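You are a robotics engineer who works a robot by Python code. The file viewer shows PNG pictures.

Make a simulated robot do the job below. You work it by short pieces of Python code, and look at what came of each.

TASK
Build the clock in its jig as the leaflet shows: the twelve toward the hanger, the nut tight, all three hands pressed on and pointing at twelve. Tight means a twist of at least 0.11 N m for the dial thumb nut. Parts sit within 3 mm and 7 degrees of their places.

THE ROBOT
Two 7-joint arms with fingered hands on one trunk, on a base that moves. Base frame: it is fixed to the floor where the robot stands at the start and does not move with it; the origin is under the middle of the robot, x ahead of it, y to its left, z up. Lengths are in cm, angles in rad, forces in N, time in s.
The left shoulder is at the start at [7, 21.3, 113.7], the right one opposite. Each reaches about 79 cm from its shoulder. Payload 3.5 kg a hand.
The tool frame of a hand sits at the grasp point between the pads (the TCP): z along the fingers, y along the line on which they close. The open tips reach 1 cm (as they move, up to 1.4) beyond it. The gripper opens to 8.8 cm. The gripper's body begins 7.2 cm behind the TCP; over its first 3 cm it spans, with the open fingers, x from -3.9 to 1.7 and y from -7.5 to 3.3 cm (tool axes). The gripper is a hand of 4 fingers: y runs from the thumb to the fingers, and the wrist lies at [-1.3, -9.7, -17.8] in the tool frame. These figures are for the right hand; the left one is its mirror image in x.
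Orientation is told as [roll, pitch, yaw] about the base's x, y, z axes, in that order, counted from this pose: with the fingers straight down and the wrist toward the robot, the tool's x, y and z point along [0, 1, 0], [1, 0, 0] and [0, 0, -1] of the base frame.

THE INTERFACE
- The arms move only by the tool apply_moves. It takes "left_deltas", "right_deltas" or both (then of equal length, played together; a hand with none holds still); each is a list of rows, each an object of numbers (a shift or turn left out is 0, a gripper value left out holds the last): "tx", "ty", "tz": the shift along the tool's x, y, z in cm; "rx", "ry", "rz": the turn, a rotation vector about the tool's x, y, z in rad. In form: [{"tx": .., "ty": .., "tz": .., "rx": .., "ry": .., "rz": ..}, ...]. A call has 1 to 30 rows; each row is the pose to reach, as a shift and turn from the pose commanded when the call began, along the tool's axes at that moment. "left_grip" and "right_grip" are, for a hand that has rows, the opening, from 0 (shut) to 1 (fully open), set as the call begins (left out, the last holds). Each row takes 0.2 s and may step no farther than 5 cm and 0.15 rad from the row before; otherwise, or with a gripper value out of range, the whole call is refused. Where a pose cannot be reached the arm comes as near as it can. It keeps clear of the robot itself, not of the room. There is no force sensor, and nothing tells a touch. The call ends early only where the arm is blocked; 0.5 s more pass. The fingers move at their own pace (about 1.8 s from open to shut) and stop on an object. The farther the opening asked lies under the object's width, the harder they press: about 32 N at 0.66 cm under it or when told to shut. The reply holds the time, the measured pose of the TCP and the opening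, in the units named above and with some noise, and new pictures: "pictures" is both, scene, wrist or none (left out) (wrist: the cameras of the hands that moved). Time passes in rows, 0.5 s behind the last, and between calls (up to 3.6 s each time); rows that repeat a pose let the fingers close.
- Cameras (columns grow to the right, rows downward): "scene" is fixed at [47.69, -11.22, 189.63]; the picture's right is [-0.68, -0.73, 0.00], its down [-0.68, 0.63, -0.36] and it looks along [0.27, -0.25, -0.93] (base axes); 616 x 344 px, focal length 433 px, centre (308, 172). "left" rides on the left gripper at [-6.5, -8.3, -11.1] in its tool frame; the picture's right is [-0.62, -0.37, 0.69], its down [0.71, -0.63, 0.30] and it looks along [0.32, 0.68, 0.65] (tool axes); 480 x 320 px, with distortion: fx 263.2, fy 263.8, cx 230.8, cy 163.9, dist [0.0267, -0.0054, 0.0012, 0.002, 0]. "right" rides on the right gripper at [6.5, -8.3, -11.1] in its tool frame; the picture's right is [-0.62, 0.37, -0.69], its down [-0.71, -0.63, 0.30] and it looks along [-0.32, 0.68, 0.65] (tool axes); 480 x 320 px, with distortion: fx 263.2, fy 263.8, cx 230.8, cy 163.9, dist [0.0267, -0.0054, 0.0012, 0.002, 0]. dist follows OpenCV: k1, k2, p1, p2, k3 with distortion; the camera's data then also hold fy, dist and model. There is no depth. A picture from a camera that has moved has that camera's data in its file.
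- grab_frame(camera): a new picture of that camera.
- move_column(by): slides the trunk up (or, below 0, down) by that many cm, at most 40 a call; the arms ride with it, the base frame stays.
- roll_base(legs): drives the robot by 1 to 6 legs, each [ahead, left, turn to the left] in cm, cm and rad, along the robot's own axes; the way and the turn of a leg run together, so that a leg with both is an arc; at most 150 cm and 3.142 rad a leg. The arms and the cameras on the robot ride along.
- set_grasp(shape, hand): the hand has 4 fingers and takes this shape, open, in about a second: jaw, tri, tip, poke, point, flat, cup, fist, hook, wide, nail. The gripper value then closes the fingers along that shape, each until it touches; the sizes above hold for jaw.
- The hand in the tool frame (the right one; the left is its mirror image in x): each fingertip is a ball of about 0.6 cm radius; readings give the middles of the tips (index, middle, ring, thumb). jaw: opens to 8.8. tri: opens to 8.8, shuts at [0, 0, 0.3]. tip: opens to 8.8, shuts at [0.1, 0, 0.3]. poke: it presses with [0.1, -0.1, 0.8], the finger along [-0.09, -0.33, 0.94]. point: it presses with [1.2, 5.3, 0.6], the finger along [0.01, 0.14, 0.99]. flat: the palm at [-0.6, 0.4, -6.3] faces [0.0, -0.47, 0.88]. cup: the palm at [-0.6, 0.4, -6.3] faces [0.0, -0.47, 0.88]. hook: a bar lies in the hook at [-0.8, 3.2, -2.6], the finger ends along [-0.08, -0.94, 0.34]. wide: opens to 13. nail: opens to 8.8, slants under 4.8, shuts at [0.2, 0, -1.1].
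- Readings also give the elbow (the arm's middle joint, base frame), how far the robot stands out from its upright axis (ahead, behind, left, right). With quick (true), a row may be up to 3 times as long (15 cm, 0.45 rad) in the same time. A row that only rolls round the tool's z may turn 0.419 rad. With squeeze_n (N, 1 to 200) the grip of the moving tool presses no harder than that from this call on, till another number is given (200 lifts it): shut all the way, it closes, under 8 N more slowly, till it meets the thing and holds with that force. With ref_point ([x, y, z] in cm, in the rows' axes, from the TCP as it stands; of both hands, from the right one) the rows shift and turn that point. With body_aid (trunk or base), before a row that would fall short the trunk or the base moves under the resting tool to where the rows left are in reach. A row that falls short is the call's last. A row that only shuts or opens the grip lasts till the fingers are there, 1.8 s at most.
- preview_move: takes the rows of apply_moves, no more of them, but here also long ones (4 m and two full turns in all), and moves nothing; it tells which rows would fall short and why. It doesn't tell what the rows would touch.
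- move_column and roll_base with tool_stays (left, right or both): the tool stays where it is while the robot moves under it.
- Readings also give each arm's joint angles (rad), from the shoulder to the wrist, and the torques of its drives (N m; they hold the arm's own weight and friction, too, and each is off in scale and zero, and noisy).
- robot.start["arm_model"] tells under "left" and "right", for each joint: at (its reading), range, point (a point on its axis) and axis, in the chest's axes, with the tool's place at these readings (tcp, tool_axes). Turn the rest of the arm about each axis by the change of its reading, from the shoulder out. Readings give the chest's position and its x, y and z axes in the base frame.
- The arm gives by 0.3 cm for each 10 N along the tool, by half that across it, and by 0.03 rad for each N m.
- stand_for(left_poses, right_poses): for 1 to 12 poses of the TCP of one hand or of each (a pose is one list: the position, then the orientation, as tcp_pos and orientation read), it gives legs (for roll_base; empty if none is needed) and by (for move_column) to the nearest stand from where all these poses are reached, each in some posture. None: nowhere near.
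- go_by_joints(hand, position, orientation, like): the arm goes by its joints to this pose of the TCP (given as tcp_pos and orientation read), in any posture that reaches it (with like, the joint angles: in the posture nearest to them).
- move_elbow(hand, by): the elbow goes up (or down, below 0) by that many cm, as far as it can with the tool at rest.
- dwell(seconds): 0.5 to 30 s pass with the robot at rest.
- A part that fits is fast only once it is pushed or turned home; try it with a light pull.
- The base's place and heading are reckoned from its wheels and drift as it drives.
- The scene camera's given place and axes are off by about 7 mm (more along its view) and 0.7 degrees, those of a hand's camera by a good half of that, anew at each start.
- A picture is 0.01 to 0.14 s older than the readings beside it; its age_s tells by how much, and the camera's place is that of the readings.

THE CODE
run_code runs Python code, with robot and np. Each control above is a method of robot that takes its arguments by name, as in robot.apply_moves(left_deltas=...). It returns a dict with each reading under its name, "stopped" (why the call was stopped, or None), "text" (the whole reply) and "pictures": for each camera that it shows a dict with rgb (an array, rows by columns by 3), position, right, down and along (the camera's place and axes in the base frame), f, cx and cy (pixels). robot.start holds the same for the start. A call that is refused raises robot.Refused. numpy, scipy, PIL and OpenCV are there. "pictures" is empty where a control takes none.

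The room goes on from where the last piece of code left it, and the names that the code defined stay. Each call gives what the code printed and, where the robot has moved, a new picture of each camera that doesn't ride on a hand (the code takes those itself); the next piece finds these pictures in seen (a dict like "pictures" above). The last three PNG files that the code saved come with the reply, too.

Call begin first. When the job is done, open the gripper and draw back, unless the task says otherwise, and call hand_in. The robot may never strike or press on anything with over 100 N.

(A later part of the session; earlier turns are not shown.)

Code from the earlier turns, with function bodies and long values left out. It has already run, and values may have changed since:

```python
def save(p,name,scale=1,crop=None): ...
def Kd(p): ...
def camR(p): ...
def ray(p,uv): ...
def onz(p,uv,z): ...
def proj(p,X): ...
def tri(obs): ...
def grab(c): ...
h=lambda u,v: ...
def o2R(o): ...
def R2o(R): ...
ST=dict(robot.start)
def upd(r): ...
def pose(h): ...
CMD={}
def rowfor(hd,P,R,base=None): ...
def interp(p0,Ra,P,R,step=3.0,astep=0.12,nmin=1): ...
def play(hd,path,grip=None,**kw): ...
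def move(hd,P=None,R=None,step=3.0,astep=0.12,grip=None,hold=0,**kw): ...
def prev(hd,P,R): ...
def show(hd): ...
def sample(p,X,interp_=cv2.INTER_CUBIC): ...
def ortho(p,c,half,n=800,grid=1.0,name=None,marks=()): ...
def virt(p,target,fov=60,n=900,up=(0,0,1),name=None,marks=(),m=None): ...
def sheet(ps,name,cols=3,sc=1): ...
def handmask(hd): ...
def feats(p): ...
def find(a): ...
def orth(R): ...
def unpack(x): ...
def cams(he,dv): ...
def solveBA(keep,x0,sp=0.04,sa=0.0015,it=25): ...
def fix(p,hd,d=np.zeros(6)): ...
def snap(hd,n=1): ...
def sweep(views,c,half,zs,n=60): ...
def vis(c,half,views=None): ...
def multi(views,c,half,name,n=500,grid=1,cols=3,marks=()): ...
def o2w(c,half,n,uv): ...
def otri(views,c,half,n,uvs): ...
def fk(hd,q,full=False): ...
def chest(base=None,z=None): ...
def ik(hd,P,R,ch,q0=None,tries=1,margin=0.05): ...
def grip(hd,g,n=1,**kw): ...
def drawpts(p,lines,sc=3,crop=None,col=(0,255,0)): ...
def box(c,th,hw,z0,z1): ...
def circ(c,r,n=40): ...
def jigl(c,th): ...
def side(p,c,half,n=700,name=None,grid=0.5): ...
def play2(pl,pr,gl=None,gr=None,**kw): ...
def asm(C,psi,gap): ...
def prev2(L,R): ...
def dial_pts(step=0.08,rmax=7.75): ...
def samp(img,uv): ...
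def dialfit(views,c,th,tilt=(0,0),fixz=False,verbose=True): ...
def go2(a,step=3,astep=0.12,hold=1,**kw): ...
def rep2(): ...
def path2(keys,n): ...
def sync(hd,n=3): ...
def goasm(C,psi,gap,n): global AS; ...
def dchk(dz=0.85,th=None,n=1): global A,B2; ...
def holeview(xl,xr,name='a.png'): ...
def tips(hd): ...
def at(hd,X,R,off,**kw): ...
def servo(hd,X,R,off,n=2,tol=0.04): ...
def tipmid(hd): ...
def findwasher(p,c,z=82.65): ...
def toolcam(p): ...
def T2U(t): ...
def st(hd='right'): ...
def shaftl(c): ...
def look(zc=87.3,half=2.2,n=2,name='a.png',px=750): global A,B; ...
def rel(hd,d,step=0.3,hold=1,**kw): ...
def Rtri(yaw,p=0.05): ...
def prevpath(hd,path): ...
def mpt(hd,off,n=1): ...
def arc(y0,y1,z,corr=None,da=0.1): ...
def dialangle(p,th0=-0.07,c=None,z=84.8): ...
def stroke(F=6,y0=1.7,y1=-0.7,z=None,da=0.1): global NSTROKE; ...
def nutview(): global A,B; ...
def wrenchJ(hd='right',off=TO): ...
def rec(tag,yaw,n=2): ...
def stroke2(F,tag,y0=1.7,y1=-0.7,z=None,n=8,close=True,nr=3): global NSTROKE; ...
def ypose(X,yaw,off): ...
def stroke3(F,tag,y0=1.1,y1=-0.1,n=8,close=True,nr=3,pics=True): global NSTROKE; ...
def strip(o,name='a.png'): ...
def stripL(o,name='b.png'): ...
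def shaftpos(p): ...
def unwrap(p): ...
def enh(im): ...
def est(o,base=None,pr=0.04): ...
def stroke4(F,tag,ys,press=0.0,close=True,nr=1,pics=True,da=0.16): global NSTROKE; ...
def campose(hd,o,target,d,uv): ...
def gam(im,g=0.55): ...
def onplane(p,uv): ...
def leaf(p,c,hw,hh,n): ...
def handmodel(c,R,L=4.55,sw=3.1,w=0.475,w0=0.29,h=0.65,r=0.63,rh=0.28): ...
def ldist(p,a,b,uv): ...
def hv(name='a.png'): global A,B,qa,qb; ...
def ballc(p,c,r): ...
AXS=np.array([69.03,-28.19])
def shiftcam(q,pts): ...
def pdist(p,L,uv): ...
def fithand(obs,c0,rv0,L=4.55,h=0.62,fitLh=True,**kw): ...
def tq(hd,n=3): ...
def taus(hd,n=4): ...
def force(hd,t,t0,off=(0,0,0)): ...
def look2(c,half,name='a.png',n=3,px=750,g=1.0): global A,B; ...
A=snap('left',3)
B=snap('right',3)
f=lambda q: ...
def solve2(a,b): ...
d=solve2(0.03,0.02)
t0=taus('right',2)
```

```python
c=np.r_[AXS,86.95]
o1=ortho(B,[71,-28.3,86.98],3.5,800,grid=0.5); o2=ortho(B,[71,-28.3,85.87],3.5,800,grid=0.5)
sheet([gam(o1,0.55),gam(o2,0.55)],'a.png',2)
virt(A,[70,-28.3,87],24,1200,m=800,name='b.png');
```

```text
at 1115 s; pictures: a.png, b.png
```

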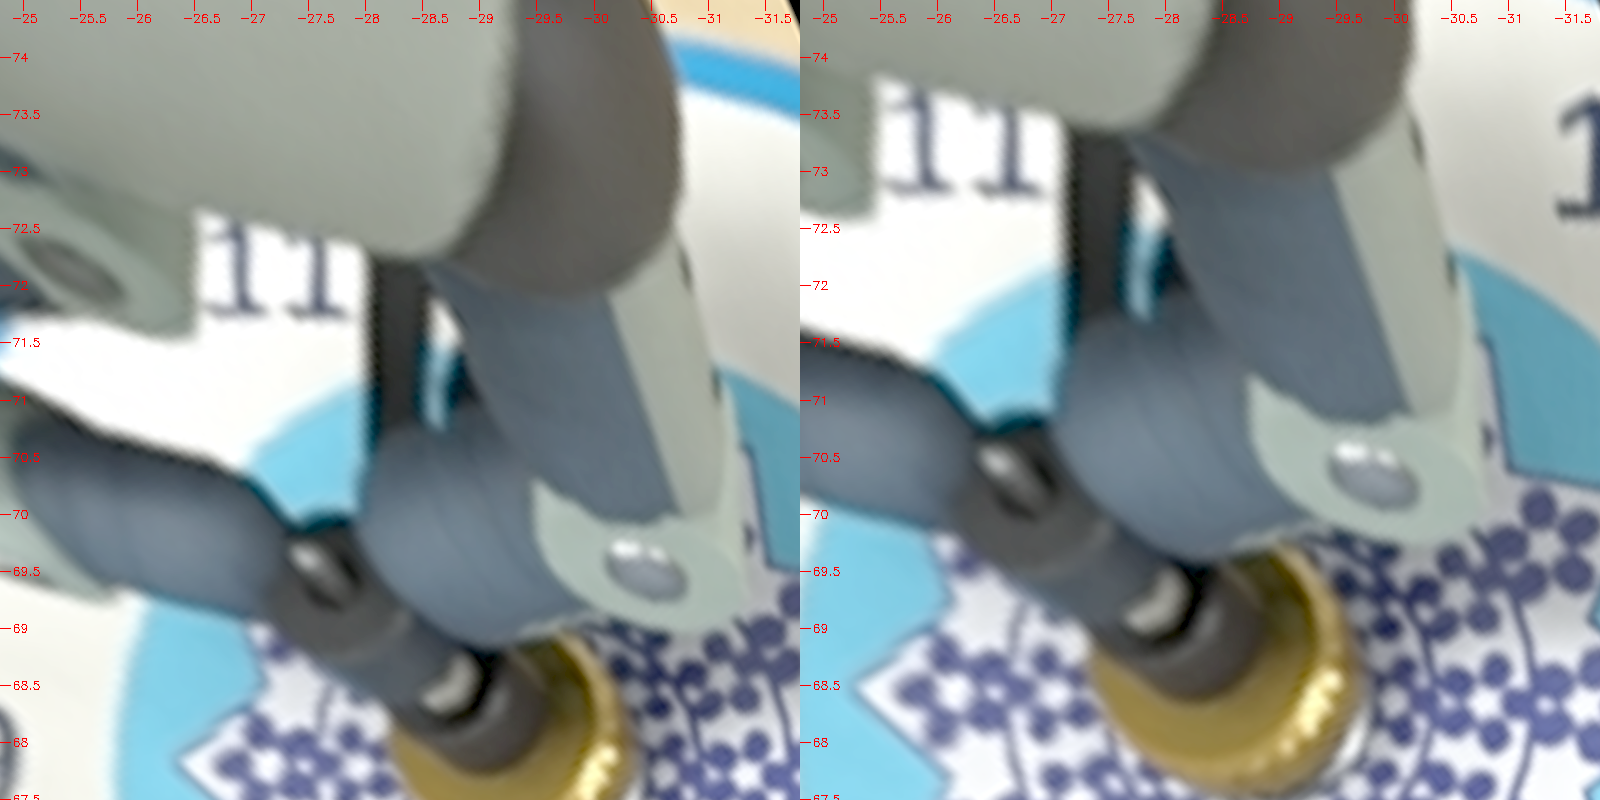

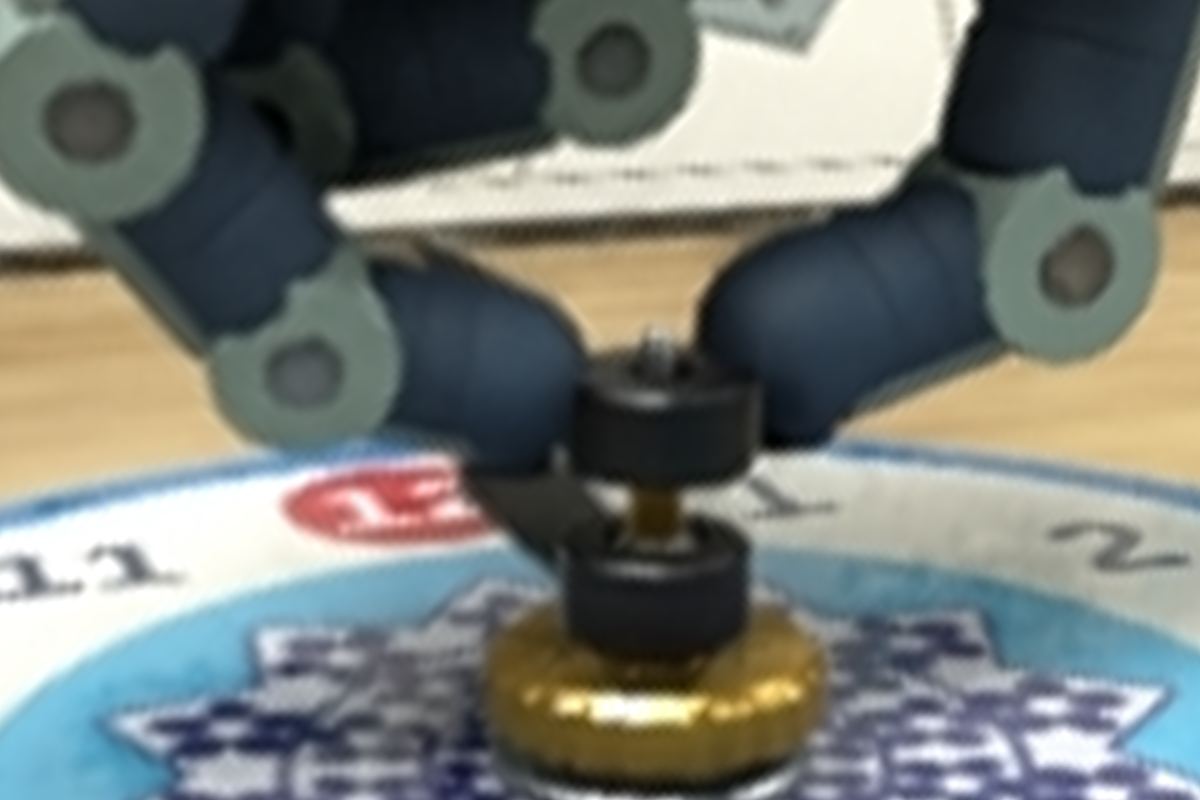

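```python
t0=taus('right',3); ims=[]
for dz in (0.25,0.15,0.1,0.1):
    rel('right',[0,0.01,-dz],step=0.06)
    F=force('right',taus('right',2),t0); A=snap('left',2); print(dz,F); st('right')
    ims.append(gam(side(A,np.r_[AXS,86.9],1.4,600,grid=0.25),0.7))
    if F[2]<-3.5: break
sheet(ims,'a.png',2)
```

```text
0.25 [-0.248 -0.38   0.408]
0.75 [[0.31, 0.79, -1.06], [0.25, -1.18, -1.19]] err [-0.02   0.101 -0.095] t 1119.4
0.15 [-0.387 -0.08   0.568]
0.74 [[0.31, 0.79, -1.06], [0.25, -1.18, -1.19]] err [ 0.02   0.131 -0.075] t 1122.0
0.1 [-0.366 -0.013  0.338]
0.74 [[0.31, 0.79, -1.06], [0.25, -1.18, -1.19]] err [-0.     0.041 -0.175] t 1124.2
0.1 [-0.278 -0.422 -0.051]
0.75 [[0.31, 0.79, -1.06], [0.25, -1.18, -1.19]] err [ 0.05   0.071 -0.105] t 1126.3
at 1126 s; pictures: scene, a.png
```

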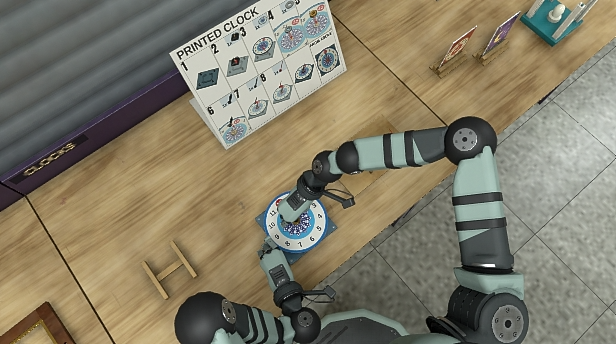

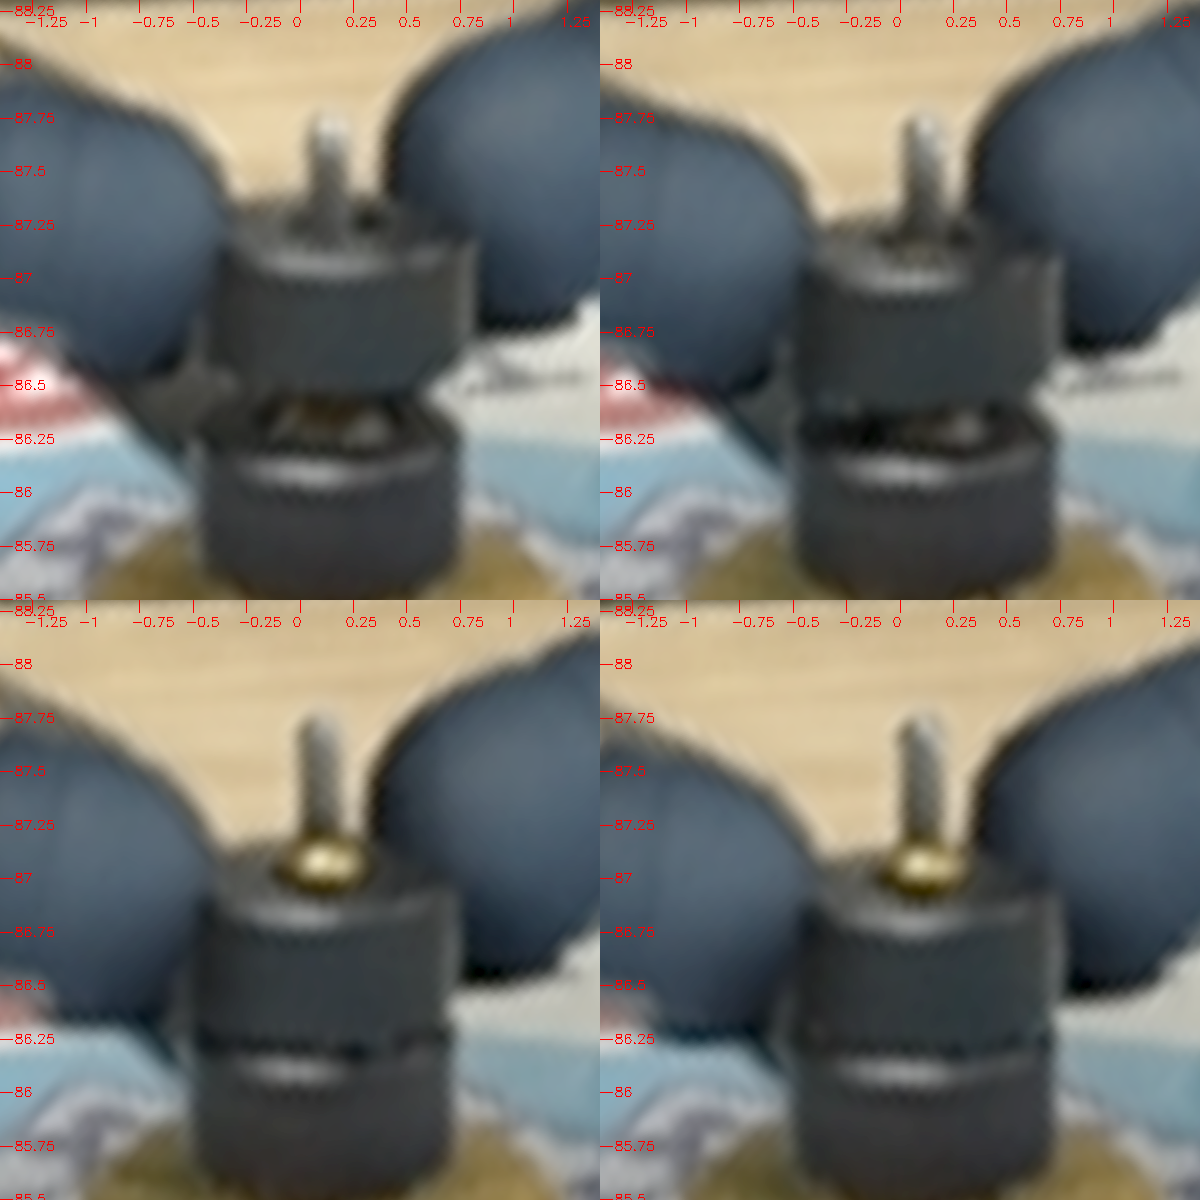

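```python
ims=[]
for dz in (0.07,0.07,0.07,0.07):
    rel('right',[0,0.0,-dz],step=0.07)
    F=force('right',taus('right',2),t0); A=snap('left',2); print(dz,F); st('right')
    ims.append(gam(side(A,np.r_[AXS,86.9],1.4,600,grid=0.25),0.7))
    if F[2]<-3.7: break
sheet(ims,'a.png',2)
```

```text
0.07 [-0.514  0.7   -1.129]
0.75 [[0.31, 0.79, -1.06], [0.25, -1.18, -1.19]] err [-0.04   0.031 -0.175] t 1128.3
0.07 [-0.194  0.11  -1.493]
0.79 [[0.31, 0.79, -1.06], [0.25, -1.18, -1.19]] err [-0.02   0.011 -0.125] t 1130.3
0.07 [-0.222 -0.138 -2.438]
0.83 [[0.31, 0.79, -1.06], [0.25, -1.18, -1.19]] err [ 0.08   0.091 -0.095] t 1132.3
0.07 [-0.576 -0.015 -2.71 ]
0.83 [[0.31, 0.79, -1.06], [0.25, -1.18, -1.19]] err [ 0.15   0.061 -0.015] t 1134.4
at 1134 s; pictures: scene, a.png
```

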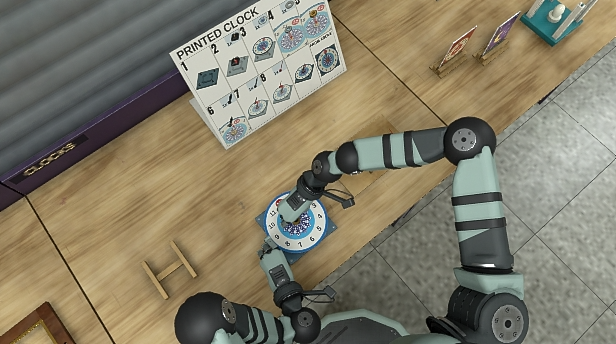

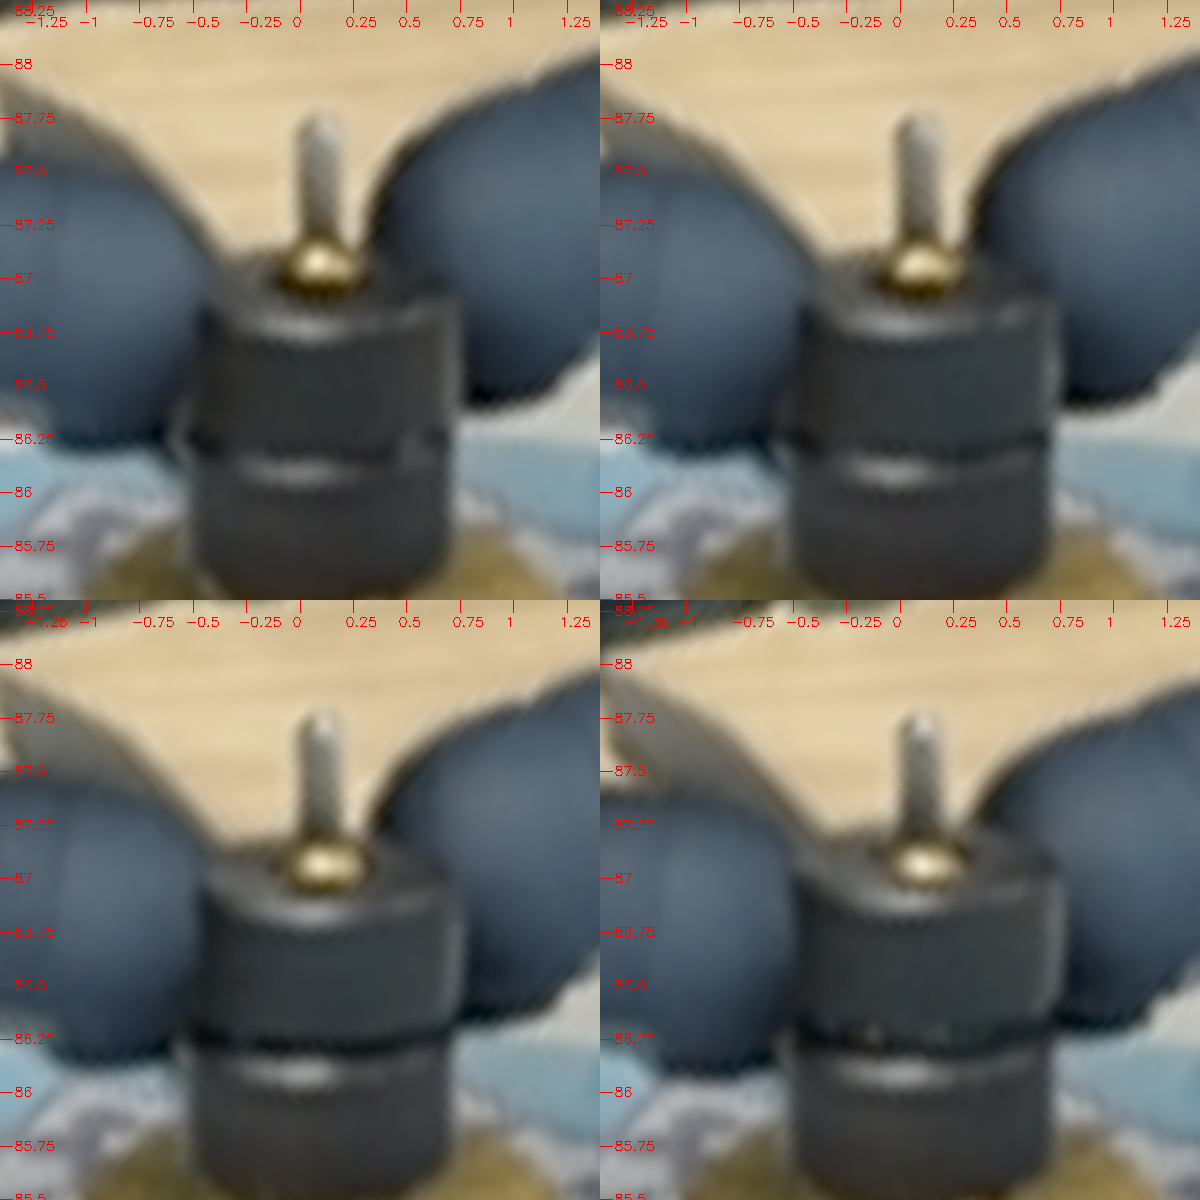

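```python
ims=[]
for dz in (0.3,0.12,0.1):
    rel('right',[0,0.0,dz],step=0.07)
    F=force('right',taus('right',2),t0); A=snap('left',2); print(dz,F); st('right')
    ims.append(gam(side(A,np.r_[AXS,86.6],1.6,600,grid=0.25),0.7))
    if F[2]>1.3: break
sheet(ims,'a.png',3)
```

```text
0.3 [-0.731 -0.796  1.168]
0.71 [[0.31, 0.79, -1.06], [0.25, -1.18, -1.19]] err [ 0.18  -0.009 -0.095] t 1137.2
0.12 [-0.034 -0.058  1.179]
0.7 [[0.31, 0.79, -1.06], [0.25, -1.18, -1.19]] err [ 0.16   0.061 -0.125] t 1139.4
0.1 [-0.1   -0.218  1.469]
0.7 [[0.31, 0.79, -1.06], [0.25, -1.18, -1.19]] err [ 0.16   0.061 -0.235] t 1141.6
at 1142 s; pictures: scene, a.png
```

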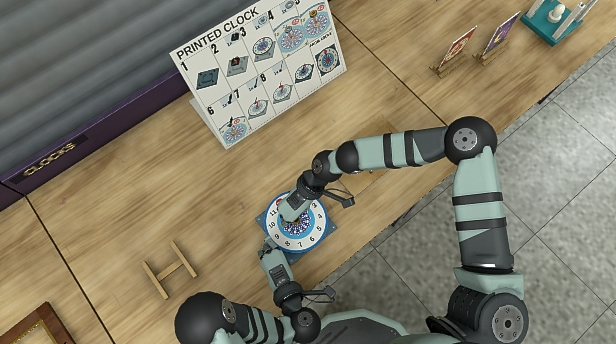

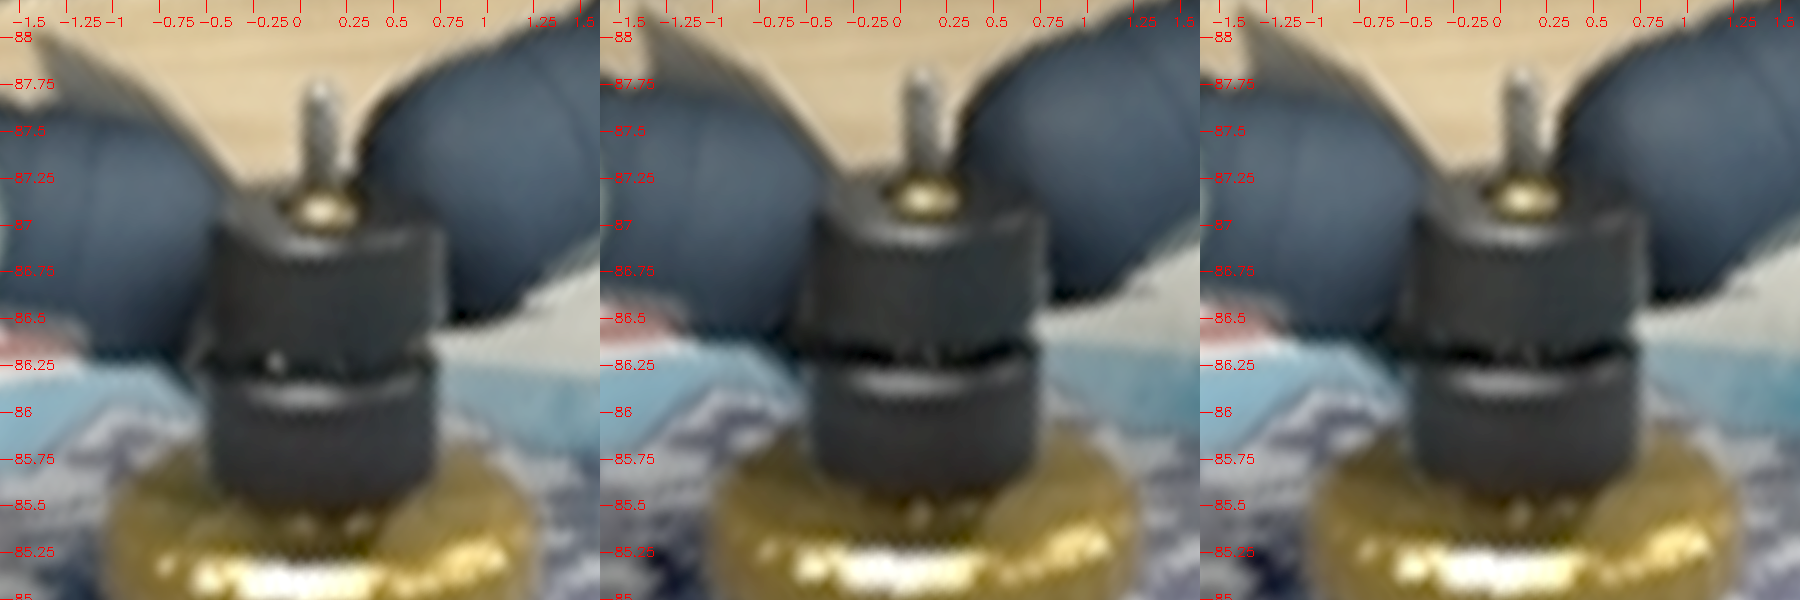

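```python
rel('right',[0,0.0,-0.35],step=0.07)
print(force('right',taus('right',2),t0))
grip('right',2.6/8.8,n=5); st('right')
rel('right',[0,0,0.6],step=0.15,hold=0)
rel('right',[0,0,4],step=0.7)
move('right',[76,-25.5,97],[0,0,1.53],step=2,hold=1)
A=snap('left',3); B=snap('right',3); print(B['position'])
print(dialangle(B,-0.03,AXS))
ortho(B,[71.5,-28.3,86.6],6,900,name='a.png');
virt(A,[70,-28.3,86.6],24,1200,m=800,name='b.png');
```

```text
[-0.786 -0.29  -0.375]
2.68 [[0.15, 1.89, -1.1], [0.1, -2.02, -1.17]] err [ 0.02   0.011 -0.105] t 1146.1
[ 69.171 -33.382 108.381]
(np.float64(19.82951545715332), array([ 68.943, -28.275,  -0.034]))
at 1151 s; pictures: scene, a.png, b.png
```

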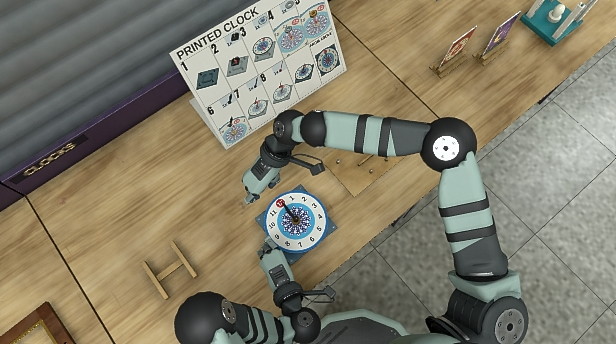

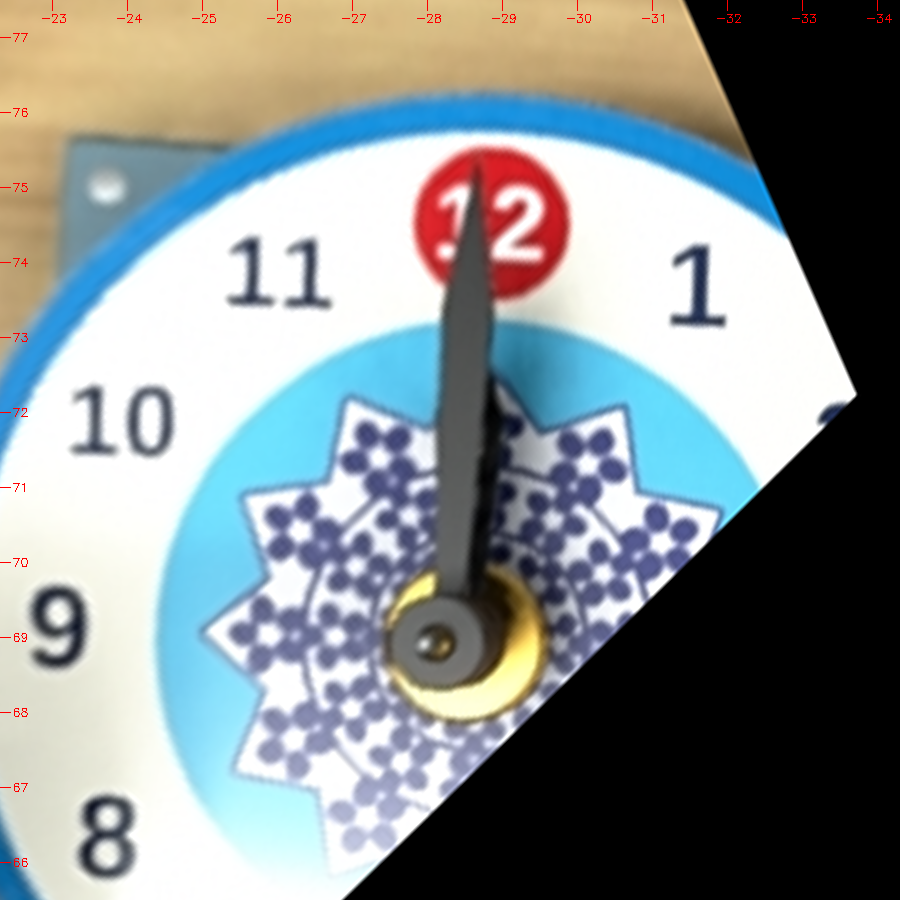

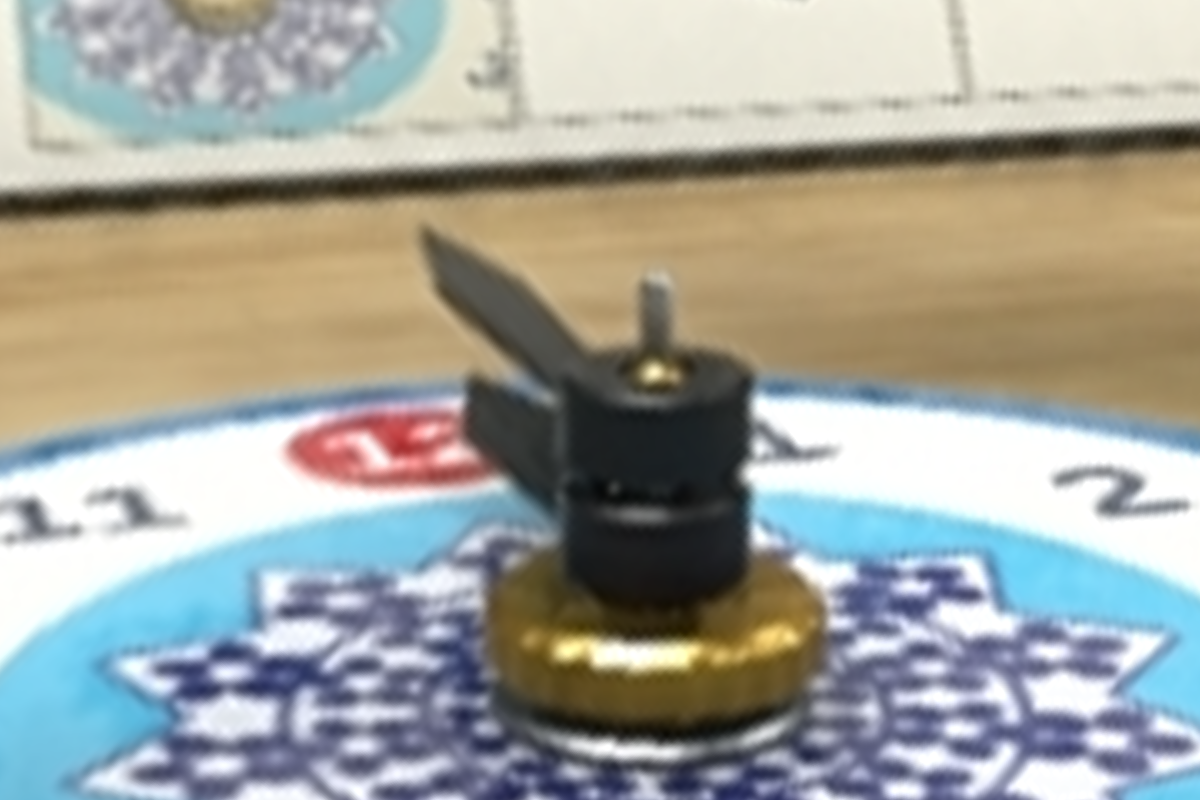

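```python
SC=np.array([65.2,-63.3]); Rc_=o2R([0,0,1.5])
print(prev('right',np.r_[SC,90],Rc_)); print(prev('right',np.r_[SC,83],Rc_))
T2=np.r_[SC,84.2]
for o in ([0,-0.65,-0.5],[0,-0.65,-0.8],[0,-0.65,-1.1]):
    P,R,C=campose('left',o,T2,24,(355,125)); print(o,P.round(1),C.round(1),prev('left',P,R)[:300])
```

```text
every row is in reach
right fingertips at the last pose, as now bent (base frame): [[65.1, -61.3, 91.2], [65.9, -63.5, 94.1], [67.3, -63.9, 94.8], [65.0, -65.2, 91.3]]
every row is in reach
right fingertips at the last pose, as now bent (base frame): [[65.2, -61.3, 84.2], [65.9, -63.6, 87.1], [67.3, -64.0, 87.8], [65.0, -65.2, 84.3]]
[0, -0.65, -0.5] [ 60.9 -52.   88.6] [ 46.2 -51.1  92.3] left hand would fall short: row 1 (row 1: the arm would meet the robot's body; short by 6.8 cm and 0.052 rad; no clear posture reaches the last pose from here; it does with the base -7.1 cm ahead and -7.1 to the left; it does with the tool turned by [-0.367, 0.192, -0.314] rad about the base axes; w
[0, -0.65, -0.8] [ 64.4 -51.2  88.6] [ 50.7 -46.   92.3] every row is in reach
left fingertips at the last pose, as now bent (base frame): [[64.8, -52.0, 90.5], [63.0, -48.8, 91.4], [63.6, -47.4, 91.8], [62.7, -49.8, 88.1]]
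[0, -0.65, -1.1] [ 68.  -51.5  88.6] [ 56.4 -42.5  92.3] every row is in reach
left fingertips at the last pose, as now bent (base frame): [[68.2, -52.4, 90.5], [67.4, -48.9, 91.4], [68.4, -47.6, 91.8], [66.8, -49.6, 88.1]]
at 1151 s; pictures: scene
```

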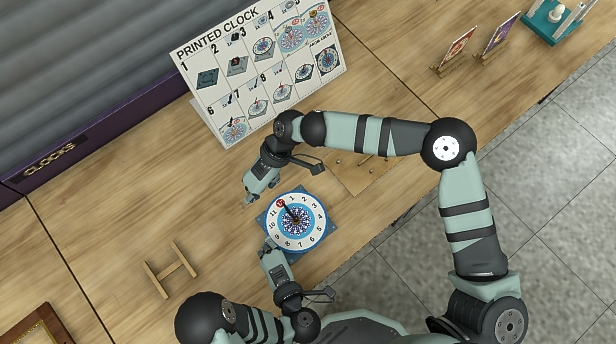

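```python
move('right',np.r_[SC,95],Rc_,step=3)
move('right',np.r_[SC+[0.3,0],89.5],Rc_,step=1.5,hold=1)
P,R,C=campose('left',[0,-0.65,-0.8],T2,24,(355,125))
rel('left',[0,0,6.5],step=2,hold=0)
path=interp(*CMD['left'],P+[0,0,6.5],R,3,0.1); print(prevpath('left',path)[:200])
play('left',path); move('left',P,R,step=1.5,hold=1)
A=snap('left',3);B=snap('right',3); print(ST['left_elbow'] if 'left_elbow' in ST else [k for k in ST if 'elb' in k])
virt(A,[66.5,-63.3,84.5],26,1200,m=800,name='a.png'); ortho(B,[67.5,-63.3,83.7],5,900,name='b.png');
```

```text
every row is in reach
left fingertips at the last pose, as now bent (base frame): [[64.8, -52.0, 97.0], [63.0, -48.8, 97.9], [63.5, -47.4, 98.3], [62.6, -49.8, 94.6]]
[54.35, -7.58, 100.46]
at 1163 s; pictures: scene, a.png, b.png
```

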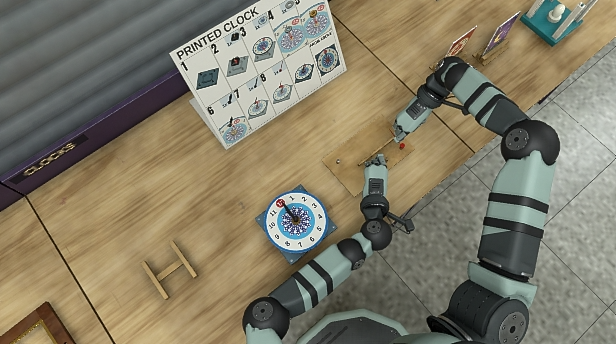

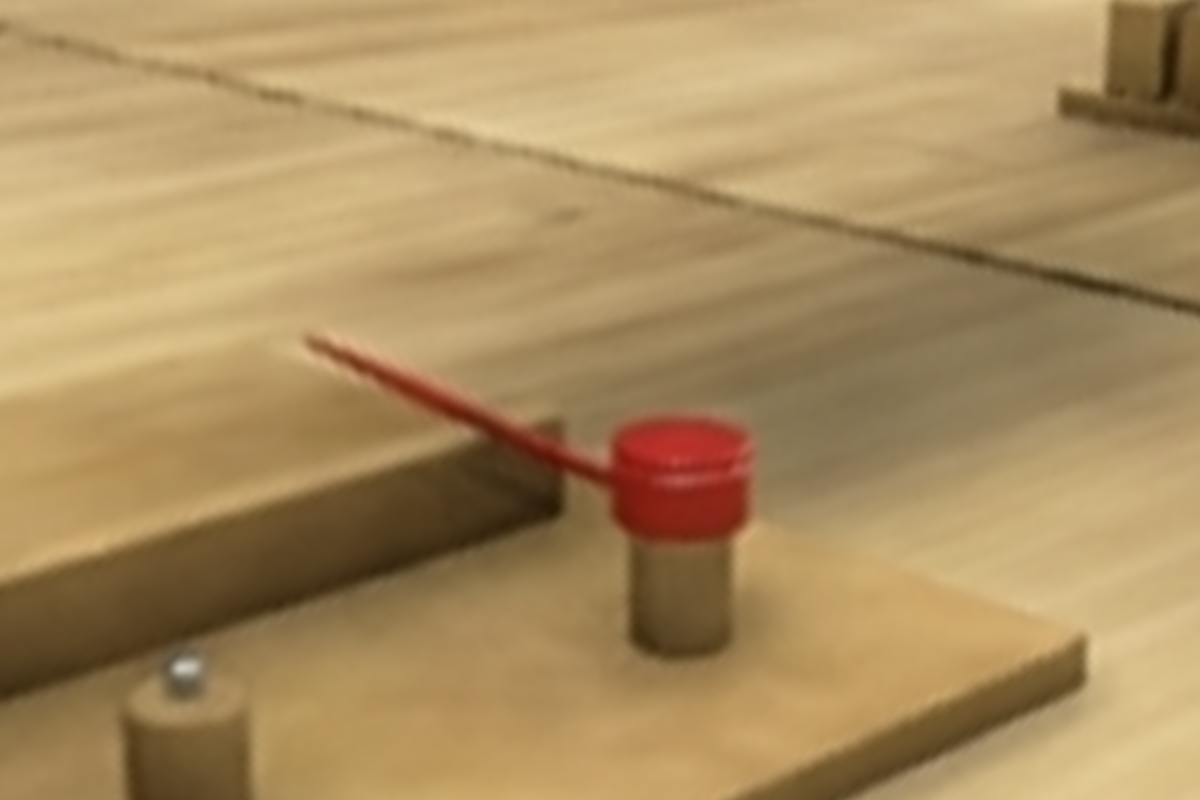

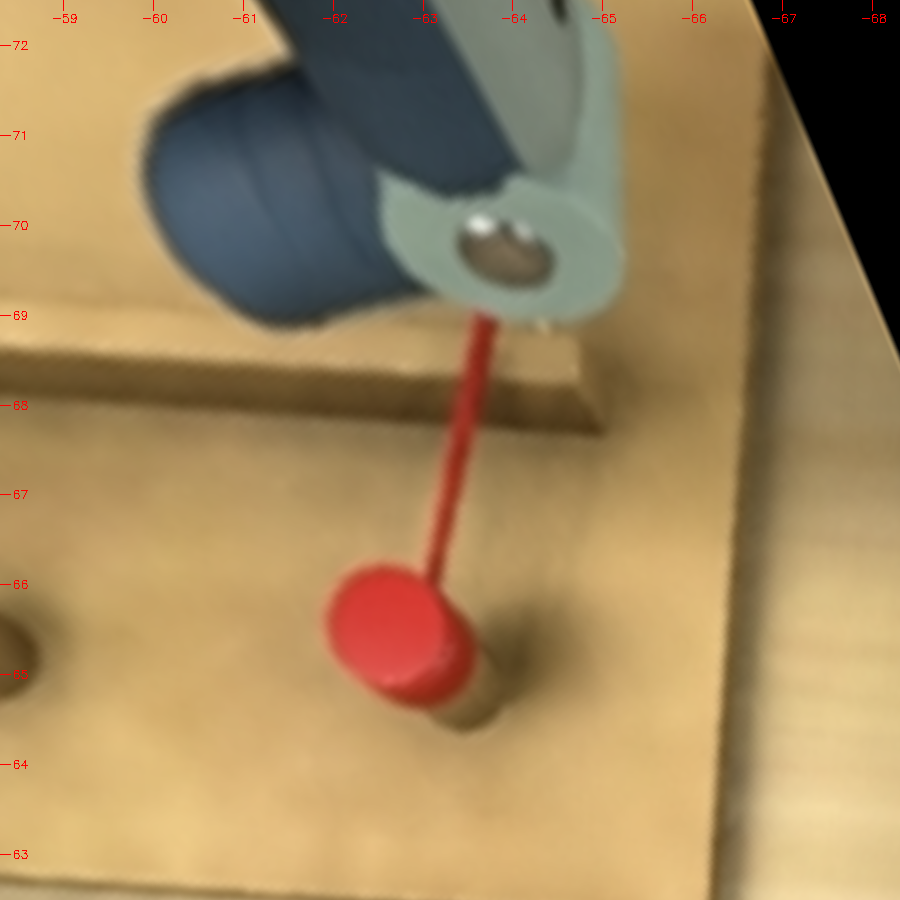

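```python
qA=virt(A,[66.5,-63.3,84.5],26,1200,m=800)
X=tri([(qA,(681,441)),(B,proj(B,o2w([67.5,-63.3,83.7],5,900,(386,623))))]); print(X)
top=X[0]; print(onz(qA,(305,338),top[2]-0.68), onz(qA,(683,524),top[2]-0.72))
SC=top[:2].copy(); Rc_=o2R([0,0,-0.19+np.pi/2])
OFFR=np.array([0.26,-0.12,-1.07])
at('right',np.r_[SC,86.3],Rc_,OFFR,step=0.8,hold=1)
look2(np.r_[SC,85],2.6,g=0.8); st('right'); print(mpt('right',OFFR,3))
ortho(B,np.r_[SC+[1,0],top[2]],3,800,grid=0.5,name='b.png');
```

```text
(array([ 65.236, -62.98 ,  84.472]), [0.02, 0.02])
[ 71.944 -64.372  83.792] [ 65.048 -62.825  83.752]
left right dir [-0.759 -0.652]; right right dir [ 0.661 -0.75 ]; 
2.72 [[0.15, 1.89, -1.1], [0.1, -2.02, -1.17]] err [0.136 0.142 0.02 ] t 1166.0
[ 65.376 -62.833  86.321]
at 1167 s; pictures: scene, a.png, b.png
```

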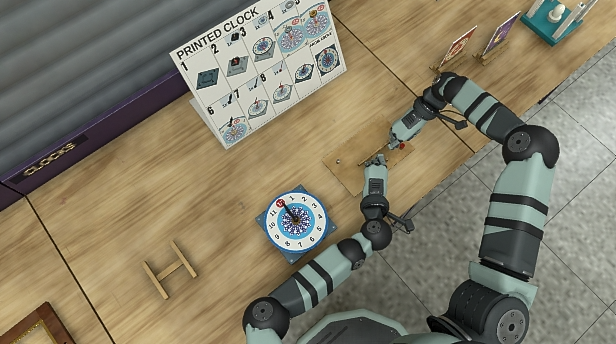

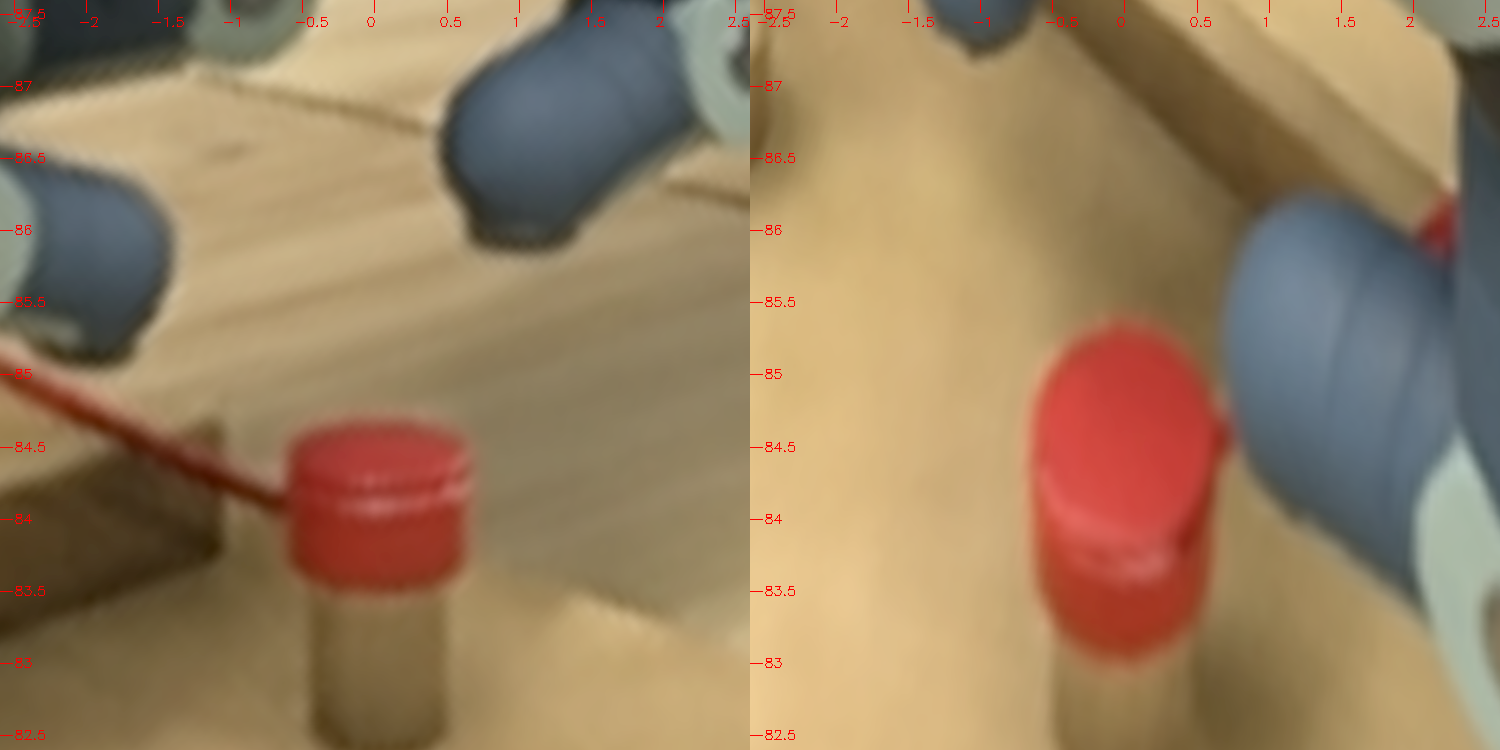

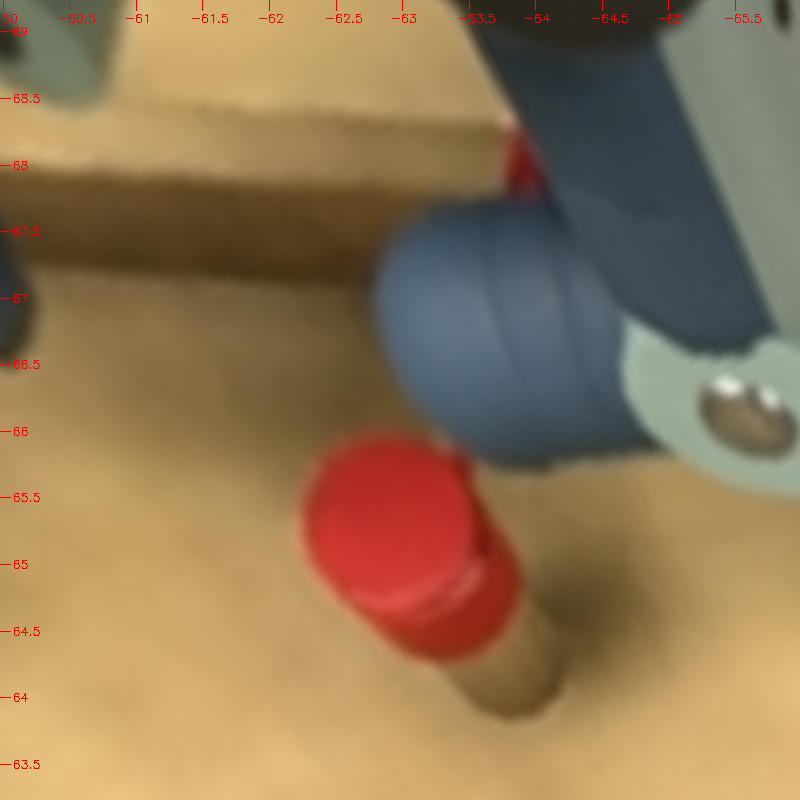

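```python
SC=np.array([65.24,-62.97])
grip('right',2.3/8.8,n=3)
at('right',np.r_[SC-[0.07,0.07],84.33],Rc_,OFFR,step=0.3,hold=1)
e=servo('right',np.r_[SC,84.33],Rc_,OFFR,n=2,tol=0.06); print(e)
look2(np.r_[SC,84.3],2.4,g=0.8); st('right'); print(mpt('right',OFFR,3)); print(tips('right')[[0,3]])
```

```text
[ 0.11   0.103 -0.071]
left right dir [-0.758 -0.652]; right right dir [ 0.663 -0.749]; 
2.33 [[0.22, 1.68, -1.18], [0.24, -1.73, -1.17]] err [ 0.051 -0.018 -0.044] t 1174.8
[ 65.23  -62.943  84.221]
[[ 65.606 -61.182  84.321]
 [ 64.943 -64.527  84.331]]
at 1176 s; pictures: scene, a.png
```

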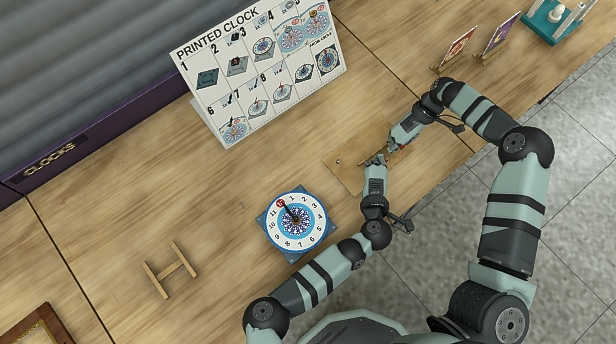

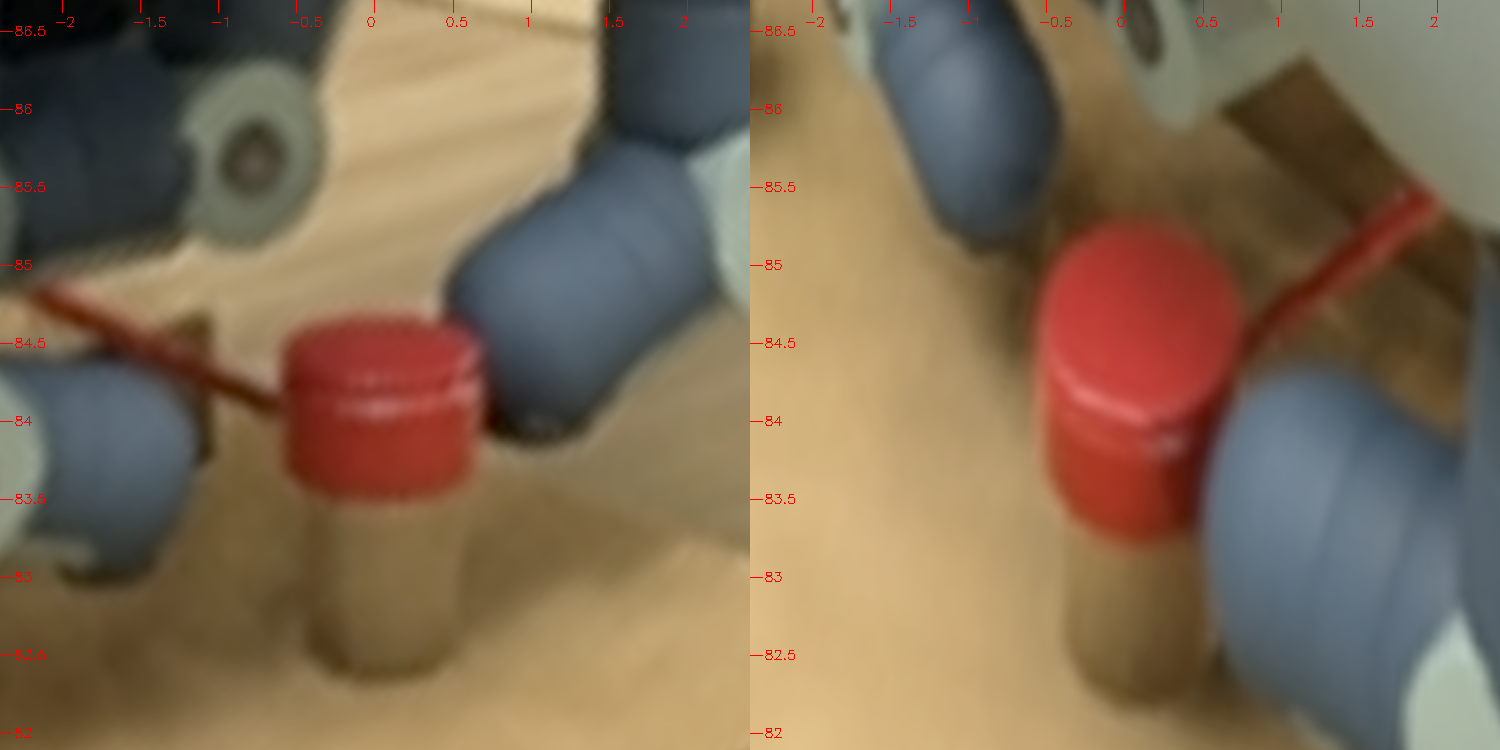

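```python
rel('right',[-0.04,-0.12,0.12],step=0.1)
t0=taus('right',2)
grip('right',0,n=8,squeeze_n=3); st('right')
print(force('right',taus('right',2),t0))
look2(np.r_[SC,84.3],2.0,g=0.8); st('right'); print(tips('right')[[0,3]])
```

```text
0.78 [[0.34, 0.82, -1.13], [0.24, -1.43, -1.1]] err [ 0.101 -0.018 -0.004] t 1180.2
[-0.042  0.114 -0.463]
left right dir [-0.758 -0.652]; right right dir [ 0.659 -0.752]; 
0.78 [[0.34, 0.82, -1.13], [0.24, -1.43, -1.1]] err [ 0.101 -0.018 -0.004] t 1182.3
[[ 65.345 -62.125  84.436]
 [ 65.019 -64.353  84.419]]
at 1182 s; pictures: scene, a.png
```

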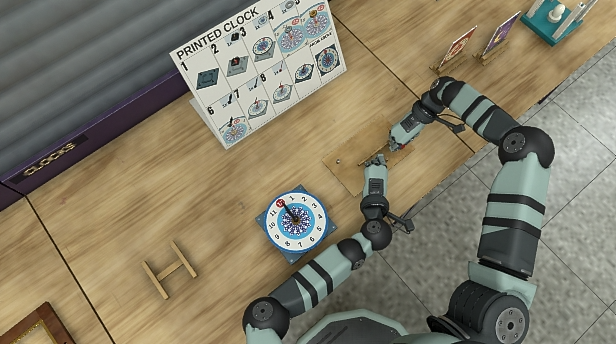

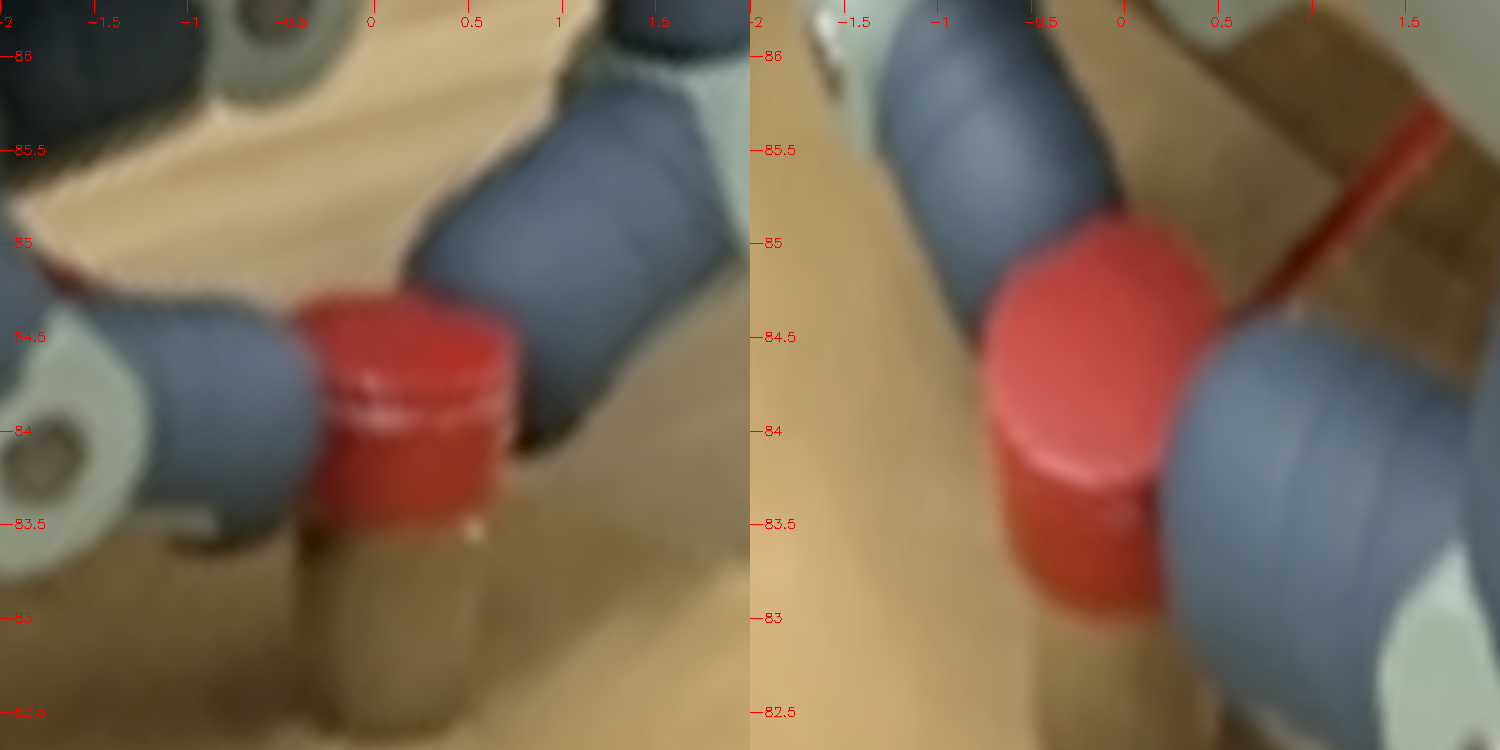

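```python
grip('right',2.0/8.8,n=4); st('right')
rel('right',[-0.15,0.03,-0.14],step=0.1)
look2(np.r_[SC,84.3],2.0,g=0.8,name='b.png'); st('right'); print(tips('right')[[0,3]])
grip('right',0,n=8,squeeze_n=3); st('right')
look2(np.r_[SC,84.3],2.0,g=0.8); st('right'); print(tips('right')[[0,3]])
```

```text
2.06 [[0.19, 1.65, -1.09], [0.24, -1.68, -1.12]] err [ 0.091 -0.028 -0.014] t 1184.0
left right dir [-0.758 -0.652]; right right dir [ 0.655 -0.756]; 
2.06 [[0.19, 1.65, -1.09], [0.24, -1.68, -1.12]] err [0.161 0.012 0.026] t 1186.2
[[ 65.559 -61.278  84.281]
 [ 64.882 -64.539  84.331]]
0.79 [[0.35, 0.84, -0.9], [0.22, -1.3, -1.22]] err [0.161 0.012 0.026] t 1188.3
left right dir [-0.758 -0.652]; right right dir [ 0.655 -0.756]; 
0.79 [[0.35, 0.84, -0.9], [0.22, -1.3, -1.22]] err [0.161 0.012 0.026] t 1189.3
[[ 65.248 -62.044  84.096]
 [ 64.974 -64.169  84.428]]
at 1189 s; pictures: scene, b.png, a.png
```

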